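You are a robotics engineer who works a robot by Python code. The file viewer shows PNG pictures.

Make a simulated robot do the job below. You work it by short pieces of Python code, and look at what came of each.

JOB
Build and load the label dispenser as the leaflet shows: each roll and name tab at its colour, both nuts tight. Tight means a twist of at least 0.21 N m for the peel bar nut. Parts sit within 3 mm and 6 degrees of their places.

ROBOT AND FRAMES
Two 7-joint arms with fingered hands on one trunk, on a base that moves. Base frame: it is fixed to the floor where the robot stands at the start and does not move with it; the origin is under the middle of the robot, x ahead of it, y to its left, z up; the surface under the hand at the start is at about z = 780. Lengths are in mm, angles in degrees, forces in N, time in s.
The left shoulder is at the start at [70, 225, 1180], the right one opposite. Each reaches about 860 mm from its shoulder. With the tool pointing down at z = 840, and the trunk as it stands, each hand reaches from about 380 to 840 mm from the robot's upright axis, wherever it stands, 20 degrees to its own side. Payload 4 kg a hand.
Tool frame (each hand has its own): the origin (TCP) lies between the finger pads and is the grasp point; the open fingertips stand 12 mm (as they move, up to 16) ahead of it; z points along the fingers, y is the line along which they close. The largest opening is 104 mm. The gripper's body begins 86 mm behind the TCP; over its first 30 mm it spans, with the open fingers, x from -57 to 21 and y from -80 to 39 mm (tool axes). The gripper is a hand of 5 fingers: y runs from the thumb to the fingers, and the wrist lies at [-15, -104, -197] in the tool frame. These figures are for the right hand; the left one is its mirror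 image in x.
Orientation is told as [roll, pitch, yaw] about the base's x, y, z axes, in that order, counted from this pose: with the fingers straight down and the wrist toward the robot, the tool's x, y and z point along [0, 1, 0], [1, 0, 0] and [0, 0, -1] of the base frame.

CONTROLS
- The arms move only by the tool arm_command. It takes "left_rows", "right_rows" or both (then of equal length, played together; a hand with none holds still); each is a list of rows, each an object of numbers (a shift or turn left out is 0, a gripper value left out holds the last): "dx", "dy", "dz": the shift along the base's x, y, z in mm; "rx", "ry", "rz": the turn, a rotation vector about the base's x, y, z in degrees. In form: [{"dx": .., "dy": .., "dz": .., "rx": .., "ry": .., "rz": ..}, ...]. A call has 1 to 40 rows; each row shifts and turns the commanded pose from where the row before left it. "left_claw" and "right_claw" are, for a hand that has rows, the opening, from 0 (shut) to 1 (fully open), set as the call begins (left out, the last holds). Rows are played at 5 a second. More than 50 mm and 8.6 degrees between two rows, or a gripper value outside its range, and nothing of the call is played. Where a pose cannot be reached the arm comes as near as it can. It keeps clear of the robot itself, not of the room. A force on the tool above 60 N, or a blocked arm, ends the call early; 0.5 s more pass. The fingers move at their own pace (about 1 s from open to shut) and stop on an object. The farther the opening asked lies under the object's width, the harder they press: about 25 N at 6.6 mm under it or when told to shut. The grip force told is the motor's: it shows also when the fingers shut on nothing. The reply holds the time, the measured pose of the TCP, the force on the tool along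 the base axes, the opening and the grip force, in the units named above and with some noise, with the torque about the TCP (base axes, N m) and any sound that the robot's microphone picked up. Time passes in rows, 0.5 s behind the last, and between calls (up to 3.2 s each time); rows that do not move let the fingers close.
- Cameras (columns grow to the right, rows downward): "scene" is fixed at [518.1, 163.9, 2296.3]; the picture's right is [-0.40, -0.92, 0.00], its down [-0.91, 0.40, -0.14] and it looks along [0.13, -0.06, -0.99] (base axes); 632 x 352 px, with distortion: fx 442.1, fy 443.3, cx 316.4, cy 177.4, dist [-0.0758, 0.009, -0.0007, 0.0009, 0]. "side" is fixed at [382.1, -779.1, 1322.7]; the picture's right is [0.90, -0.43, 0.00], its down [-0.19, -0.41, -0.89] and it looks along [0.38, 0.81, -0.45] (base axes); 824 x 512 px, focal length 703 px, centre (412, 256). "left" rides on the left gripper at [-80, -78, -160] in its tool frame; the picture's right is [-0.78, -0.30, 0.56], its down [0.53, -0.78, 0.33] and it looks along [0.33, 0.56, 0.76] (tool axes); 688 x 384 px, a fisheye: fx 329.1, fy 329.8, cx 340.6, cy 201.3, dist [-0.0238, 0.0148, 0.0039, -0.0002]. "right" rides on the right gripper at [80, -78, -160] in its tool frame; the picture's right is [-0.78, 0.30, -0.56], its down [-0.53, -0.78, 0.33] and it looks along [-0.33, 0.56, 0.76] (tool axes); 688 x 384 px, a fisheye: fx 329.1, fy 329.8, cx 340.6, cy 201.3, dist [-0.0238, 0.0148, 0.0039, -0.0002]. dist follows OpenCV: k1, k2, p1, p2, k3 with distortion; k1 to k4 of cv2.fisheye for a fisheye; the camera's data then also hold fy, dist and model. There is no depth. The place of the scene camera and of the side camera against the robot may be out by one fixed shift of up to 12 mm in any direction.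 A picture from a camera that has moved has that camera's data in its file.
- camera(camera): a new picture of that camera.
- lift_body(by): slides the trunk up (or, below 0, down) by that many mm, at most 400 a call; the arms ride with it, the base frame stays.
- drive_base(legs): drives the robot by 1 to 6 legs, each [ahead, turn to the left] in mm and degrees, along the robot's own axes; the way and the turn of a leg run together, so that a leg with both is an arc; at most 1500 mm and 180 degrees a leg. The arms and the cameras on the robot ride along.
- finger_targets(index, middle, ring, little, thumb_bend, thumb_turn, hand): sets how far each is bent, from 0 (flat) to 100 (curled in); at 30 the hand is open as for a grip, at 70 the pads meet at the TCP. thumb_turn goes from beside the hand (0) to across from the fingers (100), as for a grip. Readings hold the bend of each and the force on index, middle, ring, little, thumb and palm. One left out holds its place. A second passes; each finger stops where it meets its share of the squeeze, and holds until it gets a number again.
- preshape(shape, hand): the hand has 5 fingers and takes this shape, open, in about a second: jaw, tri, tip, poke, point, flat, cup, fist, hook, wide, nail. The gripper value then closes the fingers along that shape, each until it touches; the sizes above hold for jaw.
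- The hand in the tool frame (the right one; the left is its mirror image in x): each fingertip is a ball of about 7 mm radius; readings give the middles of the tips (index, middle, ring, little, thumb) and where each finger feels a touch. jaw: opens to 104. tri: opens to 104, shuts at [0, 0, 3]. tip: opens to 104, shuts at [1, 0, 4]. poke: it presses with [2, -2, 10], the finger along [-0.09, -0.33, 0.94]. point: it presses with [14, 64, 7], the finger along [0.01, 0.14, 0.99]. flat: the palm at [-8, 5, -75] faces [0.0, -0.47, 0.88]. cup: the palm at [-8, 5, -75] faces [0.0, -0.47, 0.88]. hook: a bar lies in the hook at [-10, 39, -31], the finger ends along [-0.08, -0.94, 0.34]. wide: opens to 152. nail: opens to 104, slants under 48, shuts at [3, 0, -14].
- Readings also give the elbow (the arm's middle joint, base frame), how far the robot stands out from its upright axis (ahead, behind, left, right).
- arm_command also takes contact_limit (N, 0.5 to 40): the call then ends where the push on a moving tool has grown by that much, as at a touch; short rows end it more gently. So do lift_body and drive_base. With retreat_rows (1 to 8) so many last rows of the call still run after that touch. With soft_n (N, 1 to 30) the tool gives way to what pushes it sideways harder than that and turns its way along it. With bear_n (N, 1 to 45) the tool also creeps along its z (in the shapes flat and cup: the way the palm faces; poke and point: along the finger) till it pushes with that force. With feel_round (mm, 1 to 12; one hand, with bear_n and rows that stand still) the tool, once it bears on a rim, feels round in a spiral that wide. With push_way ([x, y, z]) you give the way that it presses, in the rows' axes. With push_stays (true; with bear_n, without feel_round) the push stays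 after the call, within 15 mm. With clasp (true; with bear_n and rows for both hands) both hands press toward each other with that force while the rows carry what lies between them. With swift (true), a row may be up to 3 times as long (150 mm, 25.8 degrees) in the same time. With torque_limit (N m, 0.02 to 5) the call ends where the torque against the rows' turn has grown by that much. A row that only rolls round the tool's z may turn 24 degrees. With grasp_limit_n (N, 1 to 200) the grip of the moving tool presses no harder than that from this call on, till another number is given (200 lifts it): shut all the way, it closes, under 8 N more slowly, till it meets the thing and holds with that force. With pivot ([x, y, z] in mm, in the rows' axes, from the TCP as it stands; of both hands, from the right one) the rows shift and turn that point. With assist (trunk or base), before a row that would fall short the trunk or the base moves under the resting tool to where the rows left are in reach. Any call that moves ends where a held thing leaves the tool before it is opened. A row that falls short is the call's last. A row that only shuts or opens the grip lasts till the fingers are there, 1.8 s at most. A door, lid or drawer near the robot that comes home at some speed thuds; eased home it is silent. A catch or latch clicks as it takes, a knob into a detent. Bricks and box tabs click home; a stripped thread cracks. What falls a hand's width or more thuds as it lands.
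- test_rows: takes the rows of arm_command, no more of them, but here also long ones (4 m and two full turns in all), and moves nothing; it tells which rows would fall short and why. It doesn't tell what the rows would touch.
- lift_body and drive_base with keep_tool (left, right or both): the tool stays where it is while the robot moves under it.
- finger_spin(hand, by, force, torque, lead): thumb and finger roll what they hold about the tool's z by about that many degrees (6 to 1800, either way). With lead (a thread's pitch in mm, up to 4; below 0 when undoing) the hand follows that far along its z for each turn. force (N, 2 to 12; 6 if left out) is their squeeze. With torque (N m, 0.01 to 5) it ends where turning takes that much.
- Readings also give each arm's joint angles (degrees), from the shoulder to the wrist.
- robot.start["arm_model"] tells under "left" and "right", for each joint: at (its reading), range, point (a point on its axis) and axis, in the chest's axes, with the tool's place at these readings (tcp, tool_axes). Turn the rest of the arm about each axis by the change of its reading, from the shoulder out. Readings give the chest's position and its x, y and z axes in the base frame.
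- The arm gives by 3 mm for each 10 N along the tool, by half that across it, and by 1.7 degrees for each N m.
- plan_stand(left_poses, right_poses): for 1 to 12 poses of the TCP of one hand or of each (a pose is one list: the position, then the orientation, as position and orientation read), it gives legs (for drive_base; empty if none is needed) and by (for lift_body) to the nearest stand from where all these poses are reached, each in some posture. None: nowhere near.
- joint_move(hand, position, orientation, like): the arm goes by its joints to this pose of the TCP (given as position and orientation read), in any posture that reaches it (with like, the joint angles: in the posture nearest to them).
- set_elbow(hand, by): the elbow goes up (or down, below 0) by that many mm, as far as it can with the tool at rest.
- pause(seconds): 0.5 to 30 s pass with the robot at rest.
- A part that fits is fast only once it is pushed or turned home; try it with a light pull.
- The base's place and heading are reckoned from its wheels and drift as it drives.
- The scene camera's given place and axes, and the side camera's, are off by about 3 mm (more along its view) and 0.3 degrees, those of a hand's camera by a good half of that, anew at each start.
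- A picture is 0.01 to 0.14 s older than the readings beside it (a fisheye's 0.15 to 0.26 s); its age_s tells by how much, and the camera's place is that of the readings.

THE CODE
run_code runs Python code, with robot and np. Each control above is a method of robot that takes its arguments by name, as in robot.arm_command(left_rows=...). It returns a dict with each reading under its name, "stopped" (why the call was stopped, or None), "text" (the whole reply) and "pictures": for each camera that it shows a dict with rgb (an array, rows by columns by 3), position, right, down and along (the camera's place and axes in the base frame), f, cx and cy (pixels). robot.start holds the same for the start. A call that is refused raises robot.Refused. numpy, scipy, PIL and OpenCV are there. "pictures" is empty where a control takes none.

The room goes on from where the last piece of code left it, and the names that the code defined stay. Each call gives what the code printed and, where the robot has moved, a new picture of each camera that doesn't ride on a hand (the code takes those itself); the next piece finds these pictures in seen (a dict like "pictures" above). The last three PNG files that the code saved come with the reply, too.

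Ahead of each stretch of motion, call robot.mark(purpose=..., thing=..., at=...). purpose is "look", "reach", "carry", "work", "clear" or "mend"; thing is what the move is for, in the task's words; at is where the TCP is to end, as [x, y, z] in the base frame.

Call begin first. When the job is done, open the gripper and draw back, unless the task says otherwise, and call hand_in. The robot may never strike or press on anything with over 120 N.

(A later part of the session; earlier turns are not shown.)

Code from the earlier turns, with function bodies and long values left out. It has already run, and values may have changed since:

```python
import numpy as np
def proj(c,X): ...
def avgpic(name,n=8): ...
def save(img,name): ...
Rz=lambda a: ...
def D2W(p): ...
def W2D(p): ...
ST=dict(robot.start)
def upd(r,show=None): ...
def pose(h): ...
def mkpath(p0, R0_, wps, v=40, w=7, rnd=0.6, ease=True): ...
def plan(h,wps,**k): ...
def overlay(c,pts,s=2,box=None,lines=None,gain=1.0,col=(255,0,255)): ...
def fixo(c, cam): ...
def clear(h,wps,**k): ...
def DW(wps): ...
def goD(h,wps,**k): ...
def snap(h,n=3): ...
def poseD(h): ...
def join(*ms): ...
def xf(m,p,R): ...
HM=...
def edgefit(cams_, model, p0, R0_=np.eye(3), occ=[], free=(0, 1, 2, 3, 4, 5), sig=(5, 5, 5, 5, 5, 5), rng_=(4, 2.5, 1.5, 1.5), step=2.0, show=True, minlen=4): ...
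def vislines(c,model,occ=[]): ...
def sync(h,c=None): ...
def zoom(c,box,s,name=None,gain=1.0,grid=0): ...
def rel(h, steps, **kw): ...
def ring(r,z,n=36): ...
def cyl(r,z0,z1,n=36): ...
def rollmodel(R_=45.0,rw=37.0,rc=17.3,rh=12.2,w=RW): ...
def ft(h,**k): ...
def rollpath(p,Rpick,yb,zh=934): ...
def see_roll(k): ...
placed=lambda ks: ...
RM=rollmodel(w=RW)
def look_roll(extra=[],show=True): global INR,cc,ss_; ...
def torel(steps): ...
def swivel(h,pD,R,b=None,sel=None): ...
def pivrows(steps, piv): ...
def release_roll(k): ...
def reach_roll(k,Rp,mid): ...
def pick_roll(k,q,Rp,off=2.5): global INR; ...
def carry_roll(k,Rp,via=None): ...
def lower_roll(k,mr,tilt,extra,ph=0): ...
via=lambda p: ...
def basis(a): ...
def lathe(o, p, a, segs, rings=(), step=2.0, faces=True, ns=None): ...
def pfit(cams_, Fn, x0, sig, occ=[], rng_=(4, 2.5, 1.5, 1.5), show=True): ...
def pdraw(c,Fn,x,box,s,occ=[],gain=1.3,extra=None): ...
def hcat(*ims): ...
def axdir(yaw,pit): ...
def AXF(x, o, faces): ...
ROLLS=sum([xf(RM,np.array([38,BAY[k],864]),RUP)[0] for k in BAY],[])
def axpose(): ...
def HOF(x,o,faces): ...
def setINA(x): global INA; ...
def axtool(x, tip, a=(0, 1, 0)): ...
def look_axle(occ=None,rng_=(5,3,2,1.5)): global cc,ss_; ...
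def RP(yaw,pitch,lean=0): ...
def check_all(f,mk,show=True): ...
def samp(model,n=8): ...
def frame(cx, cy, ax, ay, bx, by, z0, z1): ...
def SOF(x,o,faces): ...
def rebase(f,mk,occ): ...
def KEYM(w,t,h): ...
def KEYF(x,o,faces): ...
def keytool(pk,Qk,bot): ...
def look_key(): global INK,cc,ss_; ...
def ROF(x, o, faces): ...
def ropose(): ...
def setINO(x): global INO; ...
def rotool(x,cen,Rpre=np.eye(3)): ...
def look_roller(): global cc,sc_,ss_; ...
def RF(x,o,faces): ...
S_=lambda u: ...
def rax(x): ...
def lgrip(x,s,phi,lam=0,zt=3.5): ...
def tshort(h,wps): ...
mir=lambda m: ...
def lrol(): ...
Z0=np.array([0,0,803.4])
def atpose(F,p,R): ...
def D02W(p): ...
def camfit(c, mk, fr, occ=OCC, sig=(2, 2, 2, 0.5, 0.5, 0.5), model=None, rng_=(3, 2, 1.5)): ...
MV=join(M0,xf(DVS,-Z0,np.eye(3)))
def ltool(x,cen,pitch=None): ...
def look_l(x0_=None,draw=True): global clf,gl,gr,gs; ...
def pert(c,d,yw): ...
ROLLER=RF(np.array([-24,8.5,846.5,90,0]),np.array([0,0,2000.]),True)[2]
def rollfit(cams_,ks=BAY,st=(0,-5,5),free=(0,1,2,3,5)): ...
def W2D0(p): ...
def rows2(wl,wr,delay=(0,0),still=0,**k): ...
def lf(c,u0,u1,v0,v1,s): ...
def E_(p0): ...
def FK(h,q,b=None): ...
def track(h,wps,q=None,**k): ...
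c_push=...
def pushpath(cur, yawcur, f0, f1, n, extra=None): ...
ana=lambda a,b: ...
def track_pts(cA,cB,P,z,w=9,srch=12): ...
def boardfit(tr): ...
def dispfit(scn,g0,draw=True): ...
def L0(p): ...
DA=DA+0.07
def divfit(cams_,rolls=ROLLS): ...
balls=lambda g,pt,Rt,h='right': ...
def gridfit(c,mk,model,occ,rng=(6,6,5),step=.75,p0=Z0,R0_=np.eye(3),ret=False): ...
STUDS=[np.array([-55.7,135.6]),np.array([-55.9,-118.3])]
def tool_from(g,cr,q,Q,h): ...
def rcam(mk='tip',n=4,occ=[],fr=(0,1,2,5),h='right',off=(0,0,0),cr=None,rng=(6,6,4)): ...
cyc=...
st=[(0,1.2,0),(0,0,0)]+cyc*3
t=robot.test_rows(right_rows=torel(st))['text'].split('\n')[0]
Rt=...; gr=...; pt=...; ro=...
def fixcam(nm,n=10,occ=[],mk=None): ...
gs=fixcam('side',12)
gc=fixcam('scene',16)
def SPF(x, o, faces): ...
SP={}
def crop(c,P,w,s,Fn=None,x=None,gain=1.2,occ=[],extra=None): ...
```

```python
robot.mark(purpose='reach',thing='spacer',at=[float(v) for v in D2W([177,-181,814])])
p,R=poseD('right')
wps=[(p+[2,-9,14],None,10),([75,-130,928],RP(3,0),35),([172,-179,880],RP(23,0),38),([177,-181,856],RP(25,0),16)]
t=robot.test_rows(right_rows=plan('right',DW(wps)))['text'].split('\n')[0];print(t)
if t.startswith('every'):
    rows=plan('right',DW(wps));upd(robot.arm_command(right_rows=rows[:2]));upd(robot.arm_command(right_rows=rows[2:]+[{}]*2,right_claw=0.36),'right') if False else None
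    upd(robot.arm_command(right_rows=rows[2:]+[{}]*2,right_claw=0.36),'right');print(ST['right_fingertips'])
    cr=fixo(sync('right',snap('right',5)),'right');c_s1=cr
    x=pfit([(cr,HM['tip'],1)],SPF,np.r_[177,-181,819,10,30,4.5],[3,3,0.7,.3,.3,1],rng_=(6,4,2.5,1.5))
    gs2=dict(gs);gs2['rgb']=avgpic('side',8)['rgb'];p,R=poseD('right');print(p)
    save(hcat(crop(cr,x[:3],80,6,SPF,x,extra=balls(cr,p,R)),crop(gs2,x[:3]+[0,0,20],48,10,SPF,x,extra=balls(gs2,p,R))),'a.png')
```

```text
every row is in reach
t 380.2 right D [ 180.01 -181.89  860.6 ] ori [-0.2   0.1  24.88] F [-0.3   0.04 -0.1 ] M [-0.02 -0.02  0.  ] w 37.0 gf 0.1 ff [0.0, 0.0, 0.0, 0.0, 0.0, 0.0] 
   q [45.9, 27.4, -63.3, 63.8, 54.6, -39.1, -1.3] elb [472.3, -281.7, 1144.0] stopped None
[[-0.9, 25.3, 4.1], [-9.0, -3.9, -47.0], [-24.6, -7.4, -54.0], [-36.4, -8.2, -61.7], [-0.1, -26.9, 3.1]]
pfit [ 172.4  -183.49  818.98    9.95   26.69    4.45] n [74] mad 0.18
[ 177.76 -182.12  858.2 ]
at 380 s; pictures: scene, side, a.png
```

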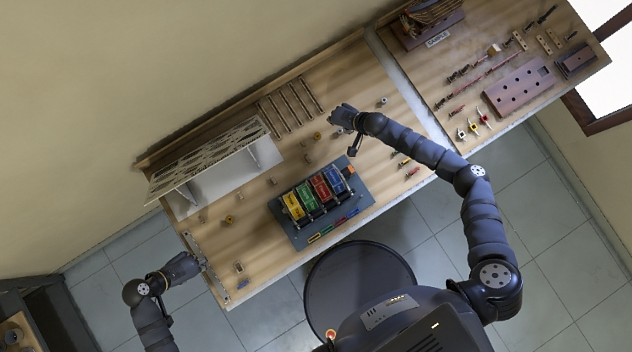

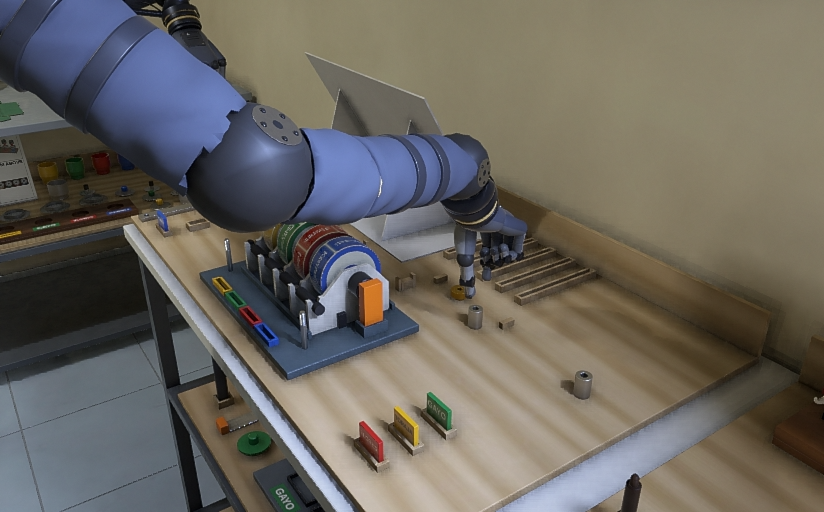

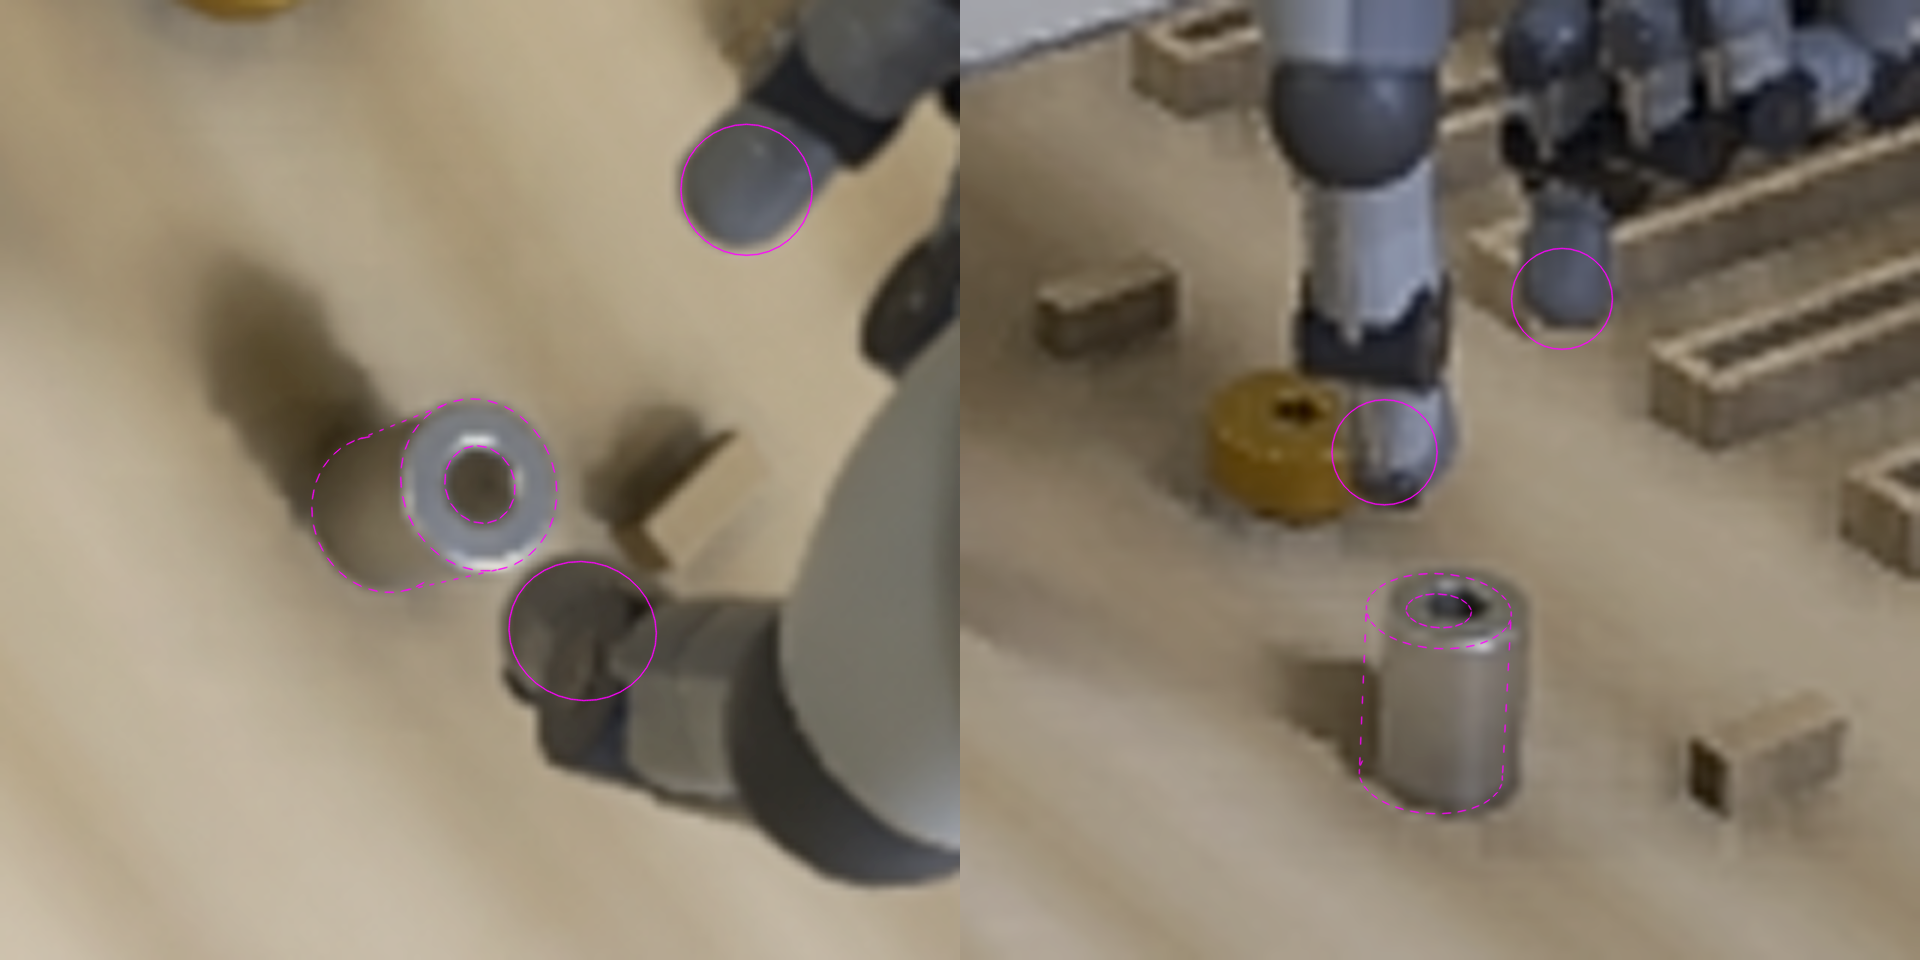

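```python
def see_sp(x0_,sig=(2,2,.7,0,0,0),rng_=(5,3,2,1.5),h='right',mk='tip',Fn=None,w=70):
    Fn=Fn or SPF
    cr=fixo(sync(h,snap(h,4)),h);p,R=poseD(h);x=pfit([(cr,HM[mk],1)],Fn,x0_,sig,rng_=rng_);print('in tool frame',(R.T@(x[:3]-p)).round(1),'tips',ST[h+'_fingertips'][0],ST[h+'_fingertips'][4])
    g=dict(gs);g['rgb']=avgpic('side',6)['rgb']
    save(hcat(crop(cr,x[:3],w,13*35//w,Fn,x,extra=balls(cr,p,R,h)),crop(g,x[:3],40,11,Fn,x,extra=balls(g,p,R,h))),'a.png');see_sp.c=cr;return x
xs=np.r_[x[:3],10,27.5,4.5];p,R=poseD('right')
tgt=xs[:3]-R@[0.3,-0.8,0];tgt[2]=815.5
goD('right',[(np.r_[tgt[:2],836],None,14),(tgt,None,9)],still=1)
xs=see_sp(xs)
```

```text
t 381.8 right D [ 175.06 -181.88  815.8 ] ori [-0.2   0.1  24.88] F [ 0.16  0.38 -0.9 ] M [0.03 0.04 0.  ] w 37.0 gf 0.3 ff [0.1, 0.0, 0.1, 0.0, 0.1, 0.0] 
   q [43.6, 24.0, -63.6, 55.6, 56.9, -33.4, -6.9] elb [472.0, -265.0, 1127.4] stopped None
pfit [ 172.89 -183.21  818.79   10.     27.5     4.5 ] n [73] mad 0.31
in tool frame [-0.8 -1.1 -4.6] tips [-0.9, 25.3, 4.1] [-0.1, -26.9, 3.1]
at 382 s; pictures: scene, side, a.png
```

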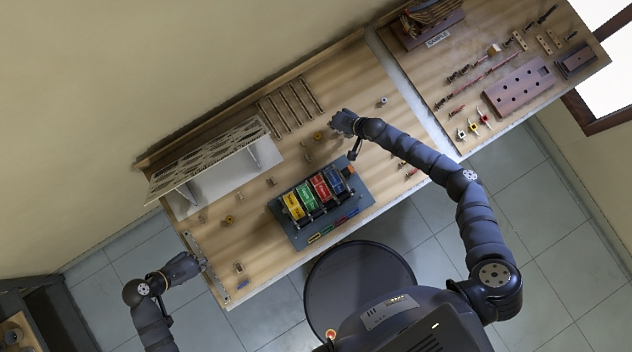

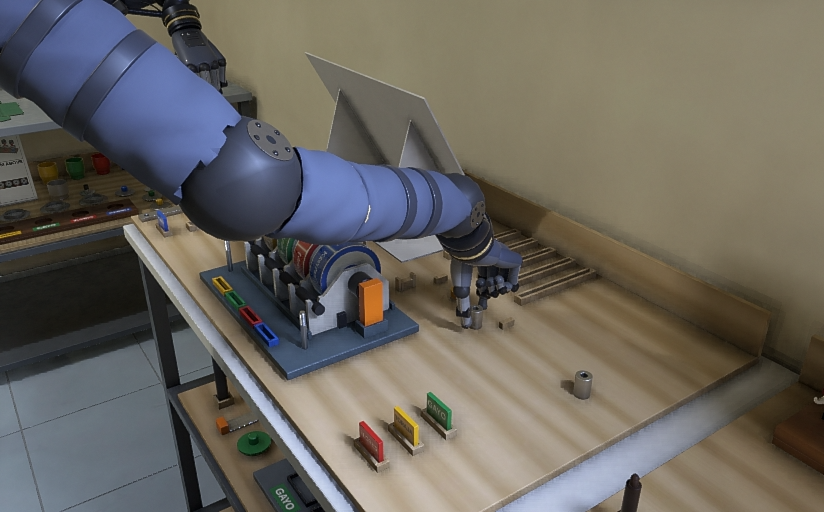

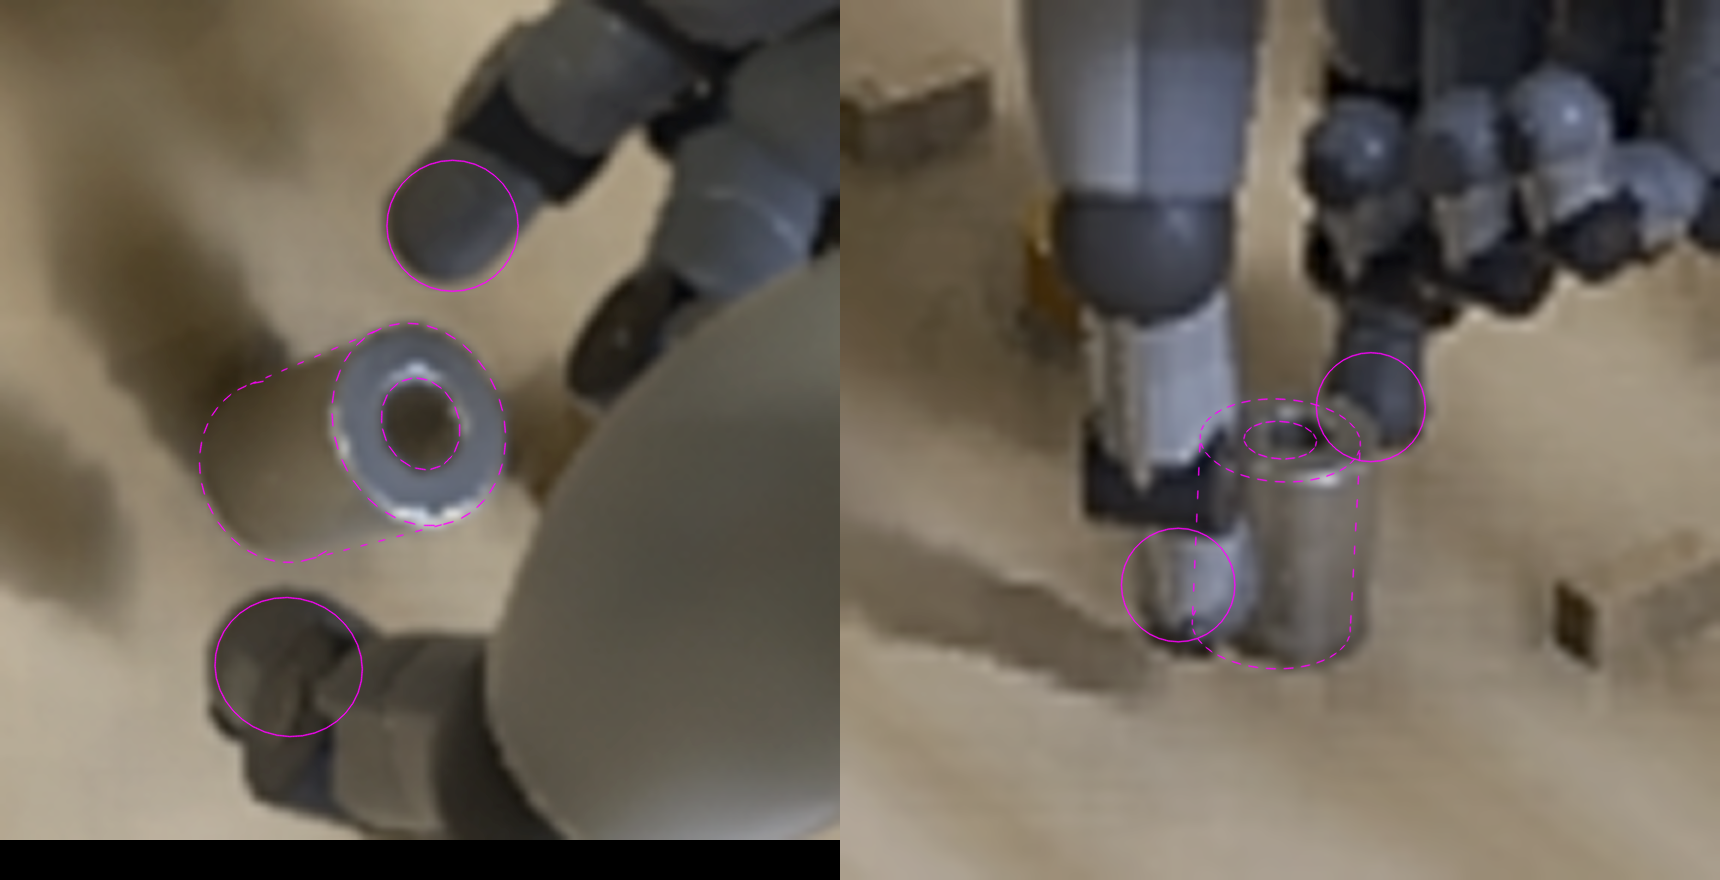

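```python
p,R=poseD('right')
r=rel('right',[tuple(R@[-.6,-.3,0]),(0,0,0),(0,0,0),(0,0,0),(0,0,0)],claw=0.0,grasp_limit_n=8);print(ST['right_fingertips'],ST['right_touch'])
def see_held(x0_,**k): return see_sp(x0_,**k)
xs=see_sp(np.r_[xs[:6],0,0],sig=(1,1,.5,0,0,0,2,2),rng_=(3,2,1.5))
```

```text
t 384.0 right D [ 173.75 -183.2   815.8 ] ori [-0.2   0.1  24.88] F [-0.06  0.31  1.1 ] M [ 0.03 -0.02  0.  ] w 14.6 gf 8.0 ff [6.7, 0.1, 0.0, 0.0, 7.0, 0.1] 
   q [43.6, 23.9, -63.6, 55.5, 57.0, -33.3, -7.1] elb [472.0, -265.0, 1127.4] stopped None
[[1.2, 12.6, 3.8], [-8.7, -2.4, -56.2], [-25.4, -6.1, -63.0], [-36.4, -7.6, -68.9], [0.2, -15.9, 3.2]] [[-0.1, 8.3, 3.1], None, None, None, [0.9, -11.0, 3.2]]
pfit [ 170.51 -184.46  818.78   10.     27.5     4.5    -0.63   -2.27] n [68] mad 0.32
in tool frame [-0.4 -1.4 -4.4] tips [1.2, 12.6, 3.8] [0.2, -15.9, 3.2]
at 384 s; pictures: scene, side, a.png
```

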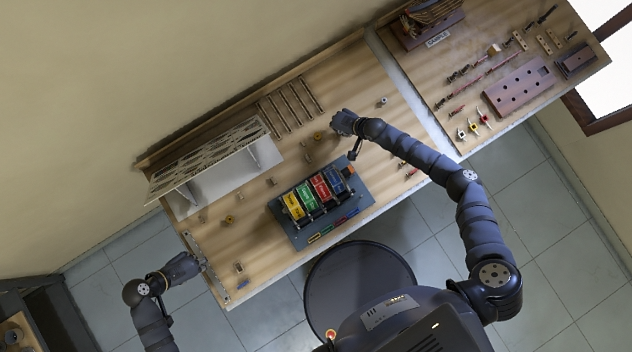

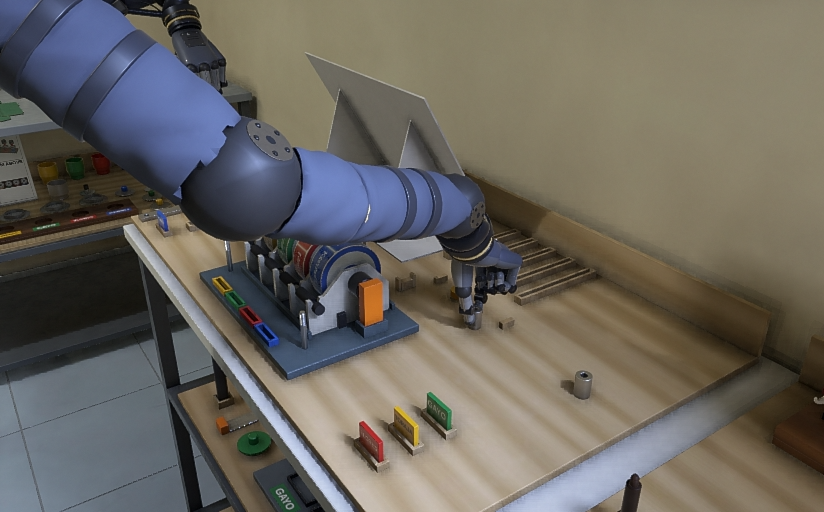

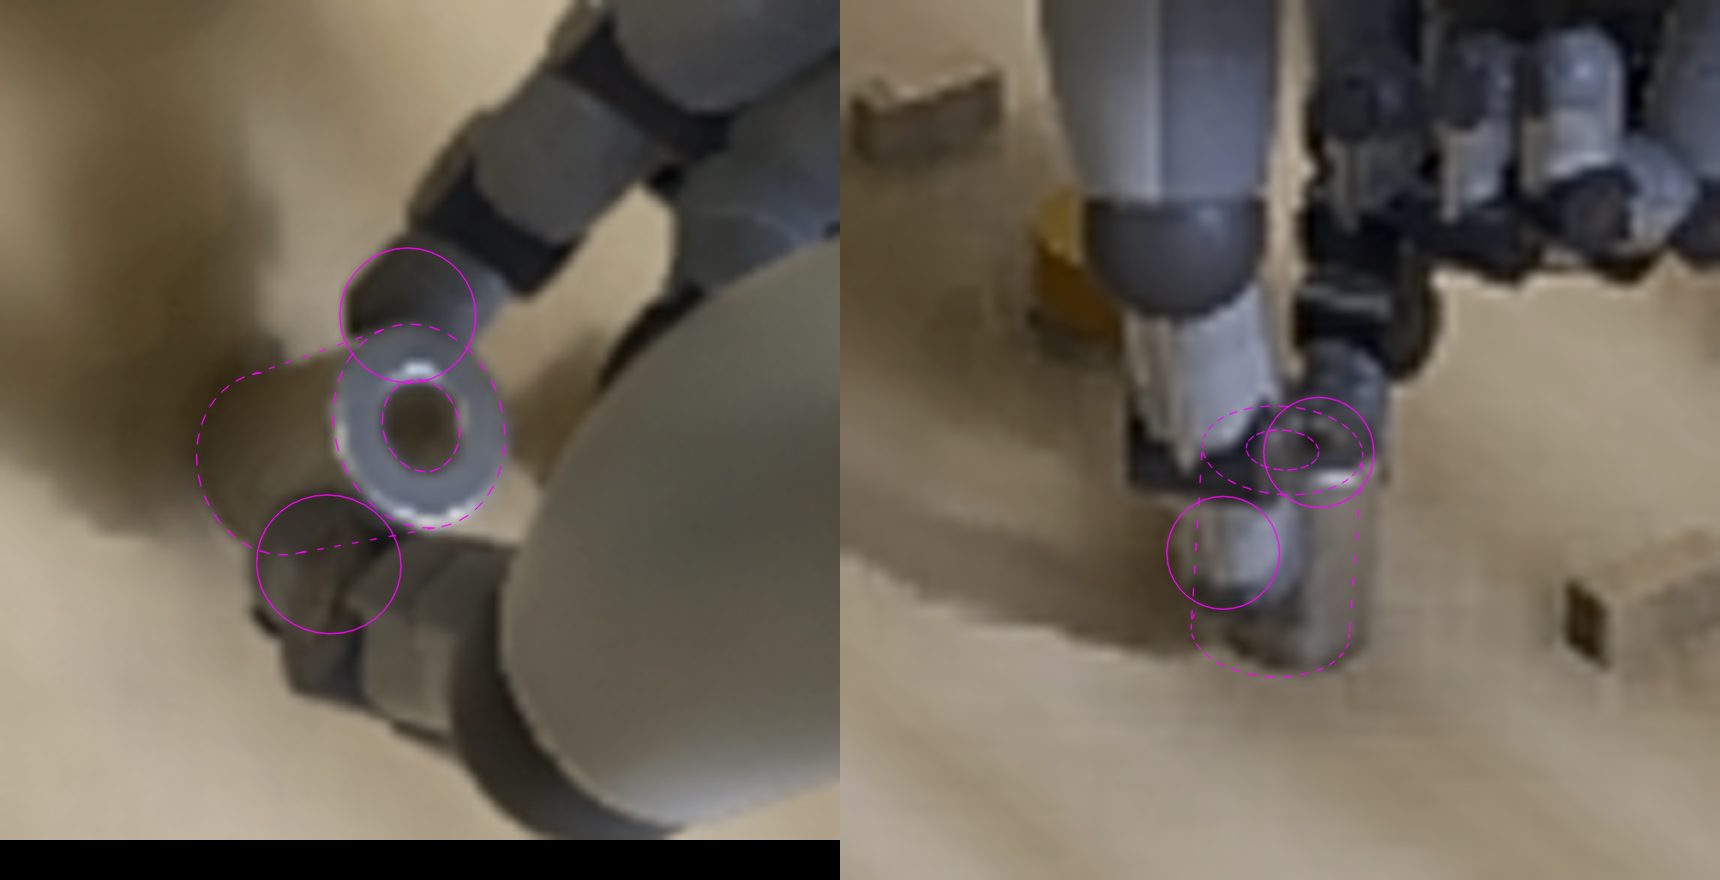

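```python
p,R=poseD('right');INS=R.T@(xs[:3]-p);Rt=RP(72,0);Rd=Rz(-DA)@Rt
tg=np.r_[STUDS[0],0]-Rd@INS;tg[2]=893
wps=[(p+[0,0,25],None,14),([150,-160,915],RP(30,0),38),([95,-85,968],RP(40,0),40),([-35,105,962],RP(68,0),40),(tg+[0,0,25],Rt,30),(tg,Rt,12)]
clear('right',DW(wps));t=robot.test_rows(right_rows=plan('right',DW(wps+[(tg-[0,0,62],Rt,20)])))['text'].split('\n')[0];print(t)
pth=mkpath(*pose('right'),DW(wps));print([ (W2D(a)).round(0).tolist() for a,b in pth])
if t.startswith('every'):
    robot.mark(purpose='carry',thing='spacer',at=[float(v) for v in D2W(np.r_[tg[:2],829])])
    goD('right',wps,still=2);print(ST['right_fingertips'])
    gr,pt,Rt_=rcam()
    save(overlay(gr,None,2.8,None,vislines(gr,xf(MV,Z0,np.eye(3)),ROLLER+ROLLS)+balls(gr,pt,Rt_),1.3),'a.png')
```

```text
rows 18 min leaflet,wall clearance, lowest z [123.32 214.04 810.13] [8 0 0]
every row is in reach
[[172.0, -184.0, 820.0], [171.0, -183.0, 834.0], [166.0, -177.0, 859.0], [156.0, -167.0, 893.0], [142.0, -150.0, 921.0], [123.0, -123.0, 941.0], [103.0, -95.0, 960.0], [81.0, -65.0, 967.0], [59.0, -33.0, 966.0], [37.0, -1.0, 965.0], [15.0, 32.0, 964.0], [-7.0, 64.0, 963.0], [-28.0, 95.0, 961.0], [-43.0, 117.0, 946.0], [-52.0, 132.0, 924.0], [-56.0, 137.0, 909.0], [-56.0, 137.0, 898.0], [-56.0, 137.0, 893.0]]
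t 388.1 right D [-52.97 134.98 894.9 ] ori [ 0.1  -0.1  72.38] F [ 0.84  0.89 -0.1 ] M [ 0.01 -0.01 -0.03] w 14.5 gf 8.5 ff [6.6, 0.0, 0.0, 0.0, 6.6, 0.0] 
   q [42.4, 12.0, -82.6, 95.0, 43.6, -52.8, 0.1] elb [473.9, -193.1, 1108.0] stopped None
[[1.2, 12.6, 3.8], [-7.6, -1.9, -59.3], [-25.9, -4.8, -64.7], [-36.2, -6.2, -70.7], [0.7, -16.3, 2.6]]
grid [-1.5   0.   -1.75] 19.9 19.6 cam offset [-1.6 -0.  -2.1] [ 0.    0.   -0.09] TCP [-55.  136.7 895. ] index [-52.4 149.1 891.2] thumb [-60.6 121.4 892.4]
at 388 s; pictures: scene, side, a.png
```

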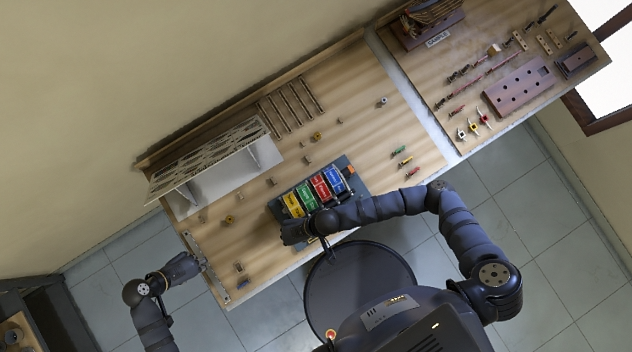

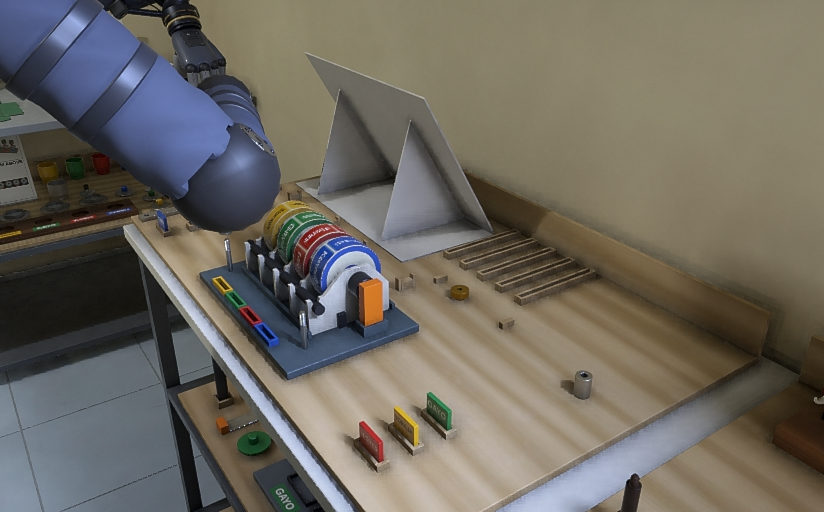

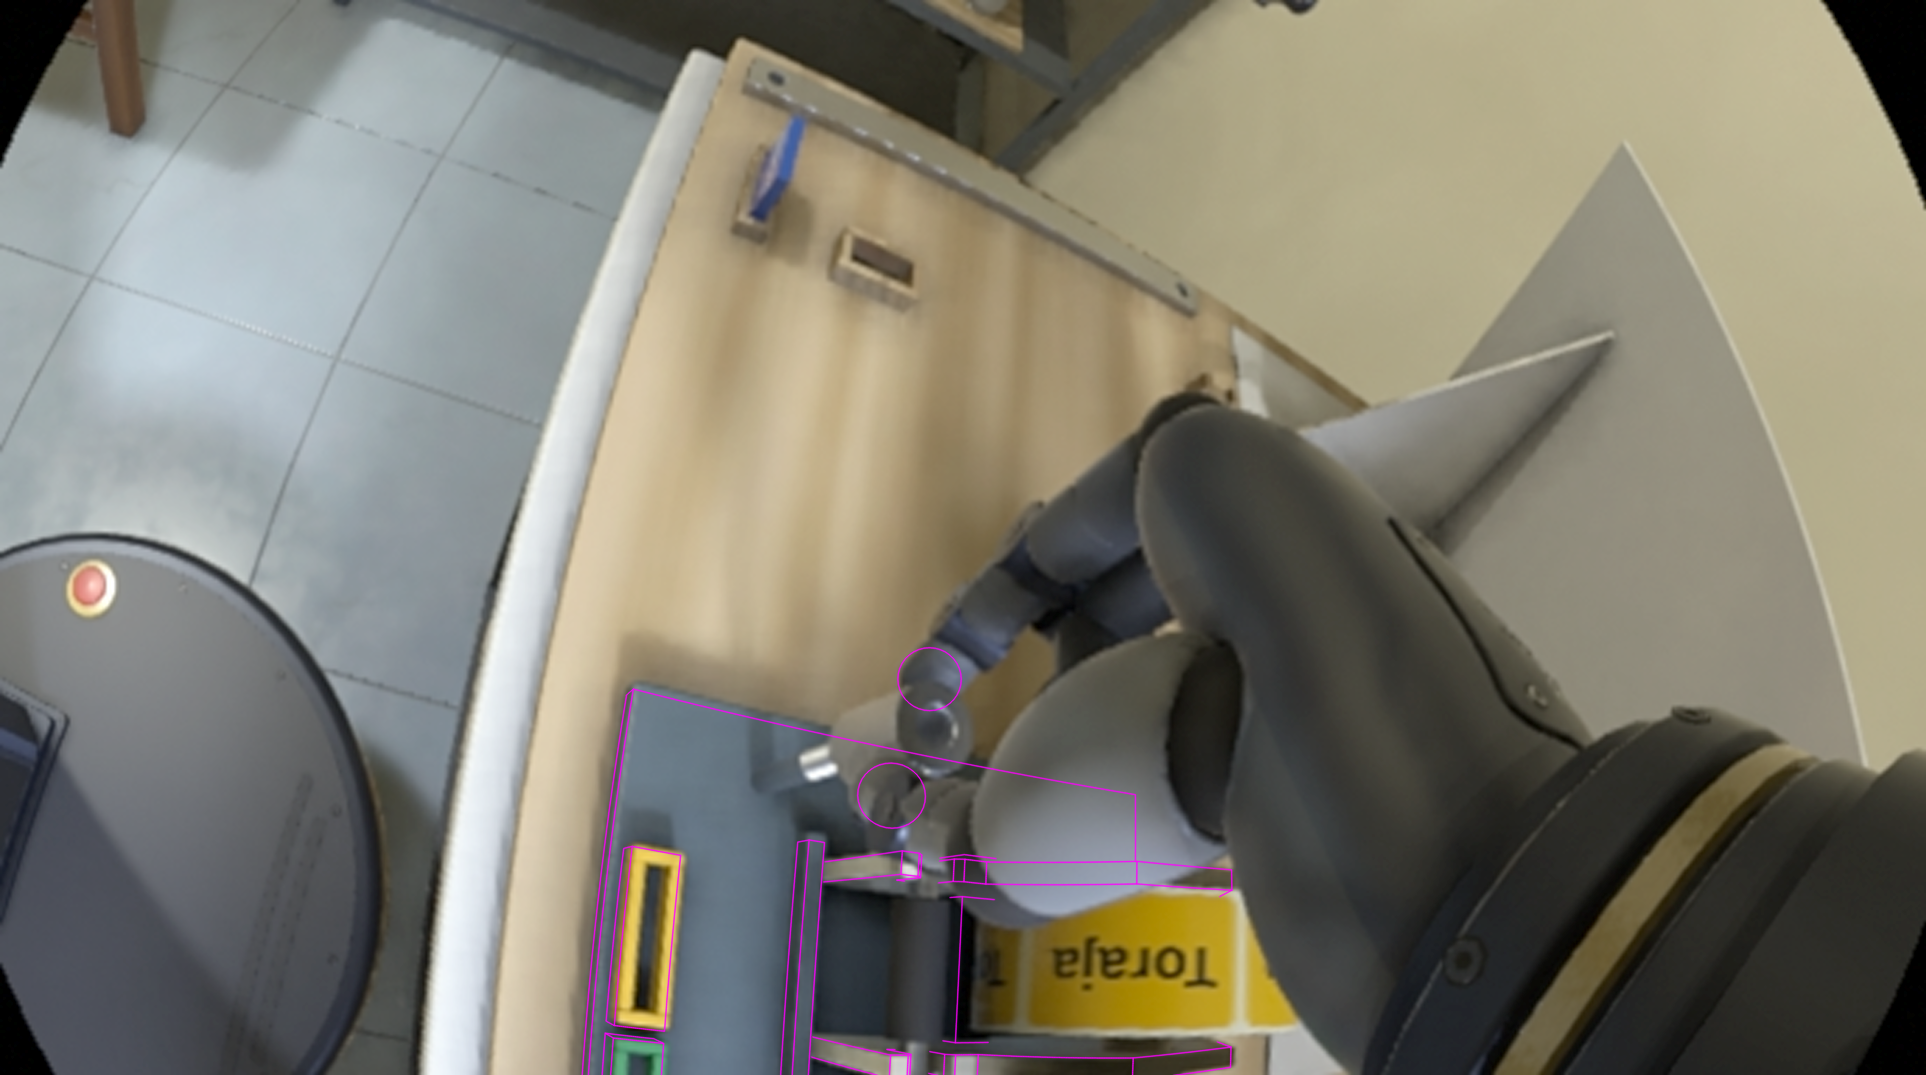

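```python
def STF(x,o,faces):
    # foot (3), r, thread start, height
    return lathe(o,x[:3],[0,0,1.],[(0,x[4],x[3],x[3],12),(x[4],x[5]-1,x[3],x[3],8)],[(0,x[3],12),(x[4],x[3],12),(x[5],x[3]-.8,12)],faces=faces)
cl=fixo(sync('left',snap('left',8)),'left')
p,R=poseD('right');xs0=np.r_[pt+Rt_@INS,10,27.5,4.5,0,0]
xs=pfit([(gr,HM['tip'],1)],SPF,xs0,[1,1,.5,0,0,0,2,2],rng_=(3,2,1.5));oc=SPF(xs,W2D(gr['position']),True)[2]
xt=pfit([(gr,HM['tip'],1)],STF,np.r_[STUDS[0],803.4,4,33,55.2],[1.5,1.5,0,.3,1,0],occ=oc,rng_=(3,2,1.5))
print('bottom of spacer',xs[:3]-28.5*np.array([np.radians(xs[6]),np.radians(xs[7]),1]))
st_=lambda c,x:[D2W([a-.6*d,a+.6*d]) for a,d in zip(*STF(x,W2D(c['position']),False)[:2])]
save(hcat(crop(gr,[-56,136,865],48,10,SPF,xs,extra=st_(gr,xt),gain=1.5),crop(gr,[-56,136,865],48,10,gain=1.5)),'a.png')
save(hcat(crop(cl,[-56,136,855],50,9,SPF,xs,extra=st_(cl,xt)),zoom(cl,(0,0,688,384),1.5)),'b.png')
```

```text
pfit [-55.3  135.94 899.3   10.    27.5    4.5    2.28   0.53] n [70] mad 0.21
pfit [-54.51 137.47 803.4    3.69  35.02  55.2 ] n [43] mad 0.16
bottom of spacer [-56.43 135.68 870.8 ]
at 388 s; pictures: a.png, b.png
```

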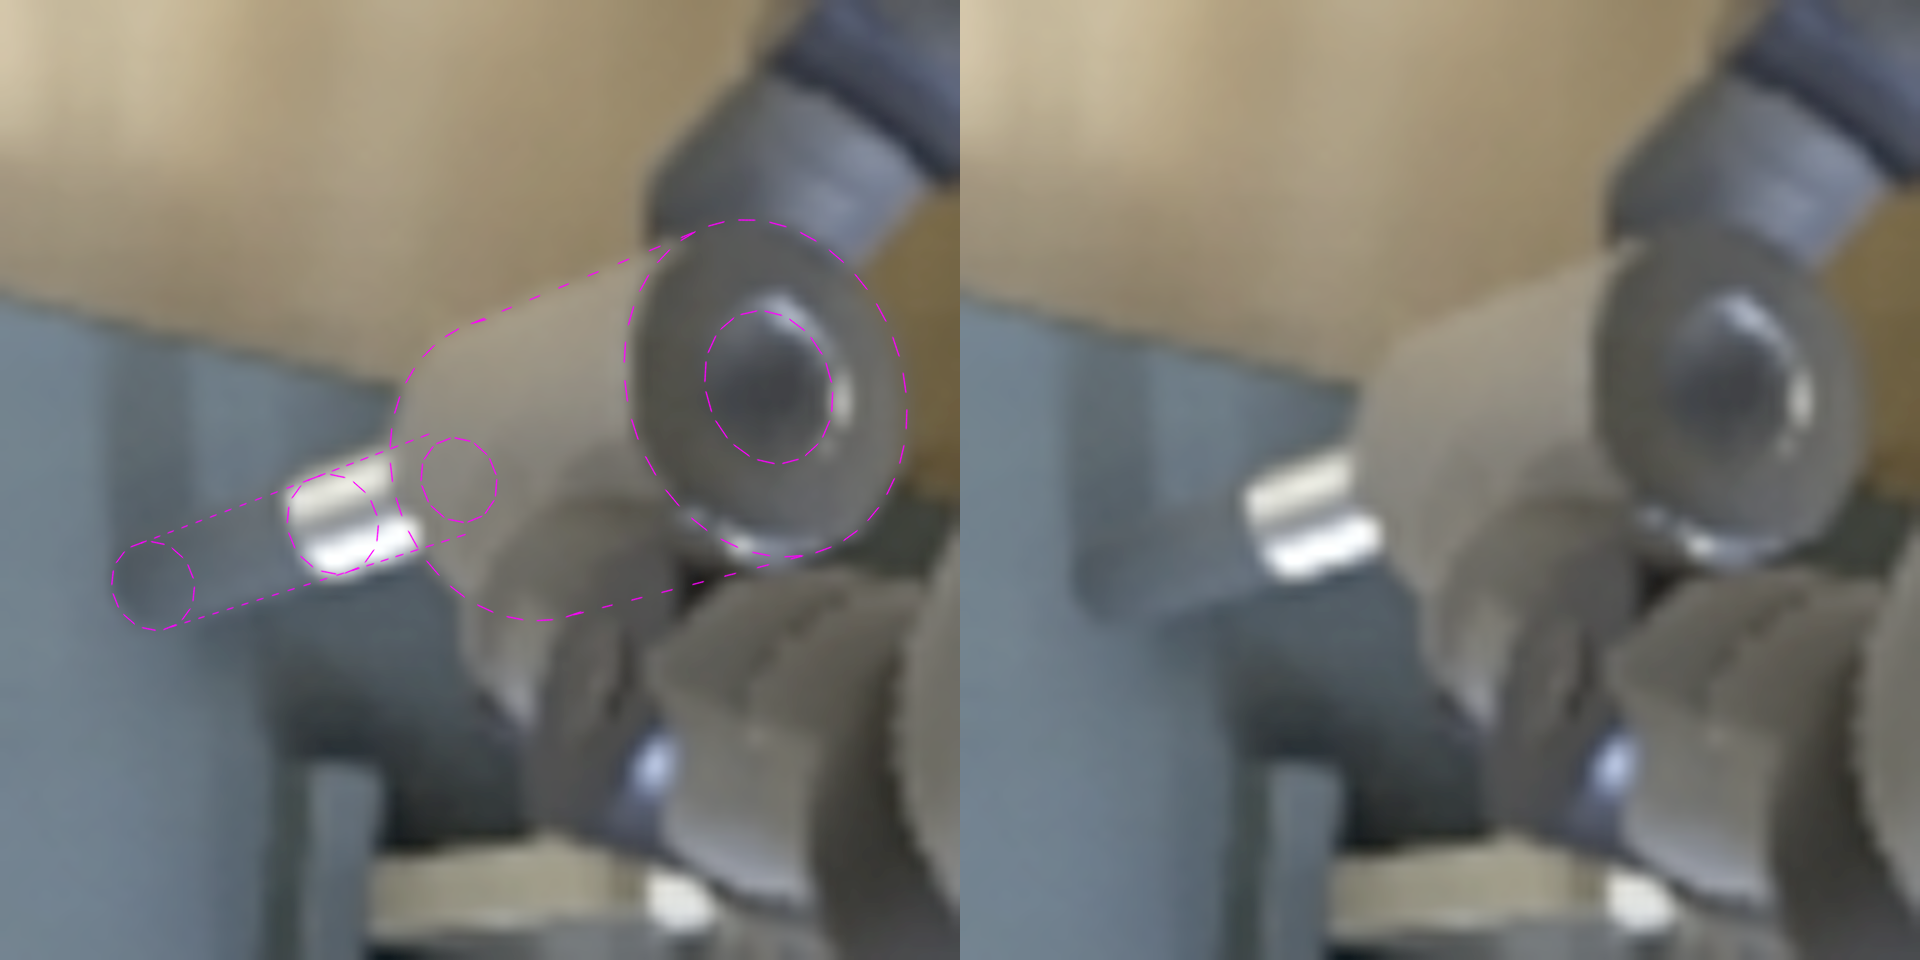

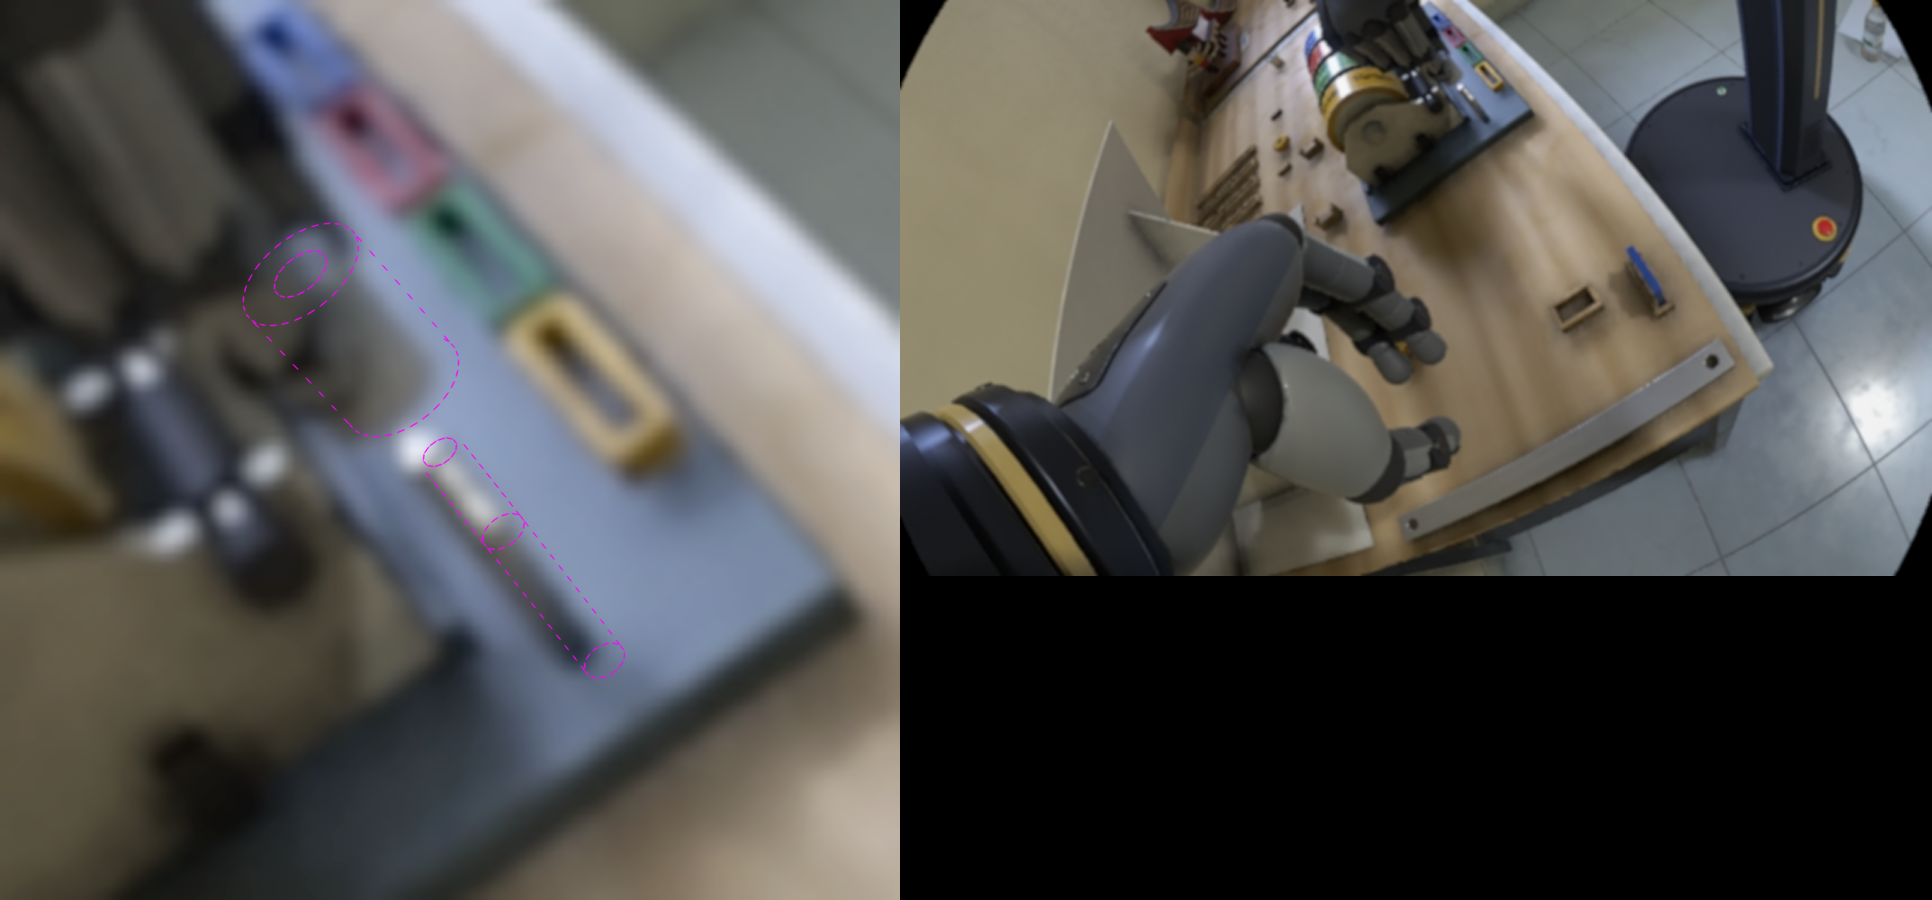

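```python
st=[(1.5,1.8,-4),(0,0,-4),(0,0,-3),(0,0,-3),(0,0,-4)]+[(0,0,-5)]*9+[(0,0,-2.5),(0,0,-1.5),(0,0,-1.5),(0,0,0)]
print(np.sum(st,0));r=rel('right',st,contact_limit=3);print(ST['right_fingertips'])
gr,pt,Rt_=rcam()
xs=pfit([(gr,HM['tip'],1)],SPF,np.r_[pt+Rt_@INS,10,27.5,4.5,0,0],[1,1,1,0,0,0,2,2],rng_=(3,2,1.5))
cl=fixo(sync('left',snap('left',6)),'left')
save(hcat(crop(gr,[-56,136,830],70,7,SPF,xs,gain=1.5),crop(cl,[-56,136,835],50,9)),'a.png')
```

```text
[  1.5   1.8 -68.5]
t 389.7 right D [-52.34 137.92 883.1 ] ori [ 0.1  -0.1  72.38] F [-0.4  -0.65 -0.4 ] M [-0.03  0.02 -0.01] w 14.5 gf 7.9 ff [7.0, 0.1, 0.0, 0.1, 7.0, 0.0] 
   q [41.6, 11.4, -83.0, 92.8, 43.3, -51.3, -0.9] elb [470.3, -192.6, 1104.1] stopped stopped in row 5 (right hand): the force on the tool changed by as much as was asked; the commanded pose now lies on the row's line, as far along as the tool got
[[1.2, 12.6, 3.8], [-7.6, -1.9, -59.3], [-25.9, -4.8, -64.7], [-36.2, -6.2, -70.7], [0.7, -16.3, 2.6]]
grid [ 0.75  1.5  -4.  ] 18.1 17.6 cam offset [ 1.   1.6 -5.3] [ 0.    0.   -0.01] TCP [-55.6 138.1 886.5] index [-52.9 150.4 882.8] thumb [-61.3 122.8 883.9]
pfit [-55.92 137.22 890.8   10.    27.5    4.5    1.14  -0.53] n [64] mad 0.20
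at 390 s; pictures: scene, side, a.png
```

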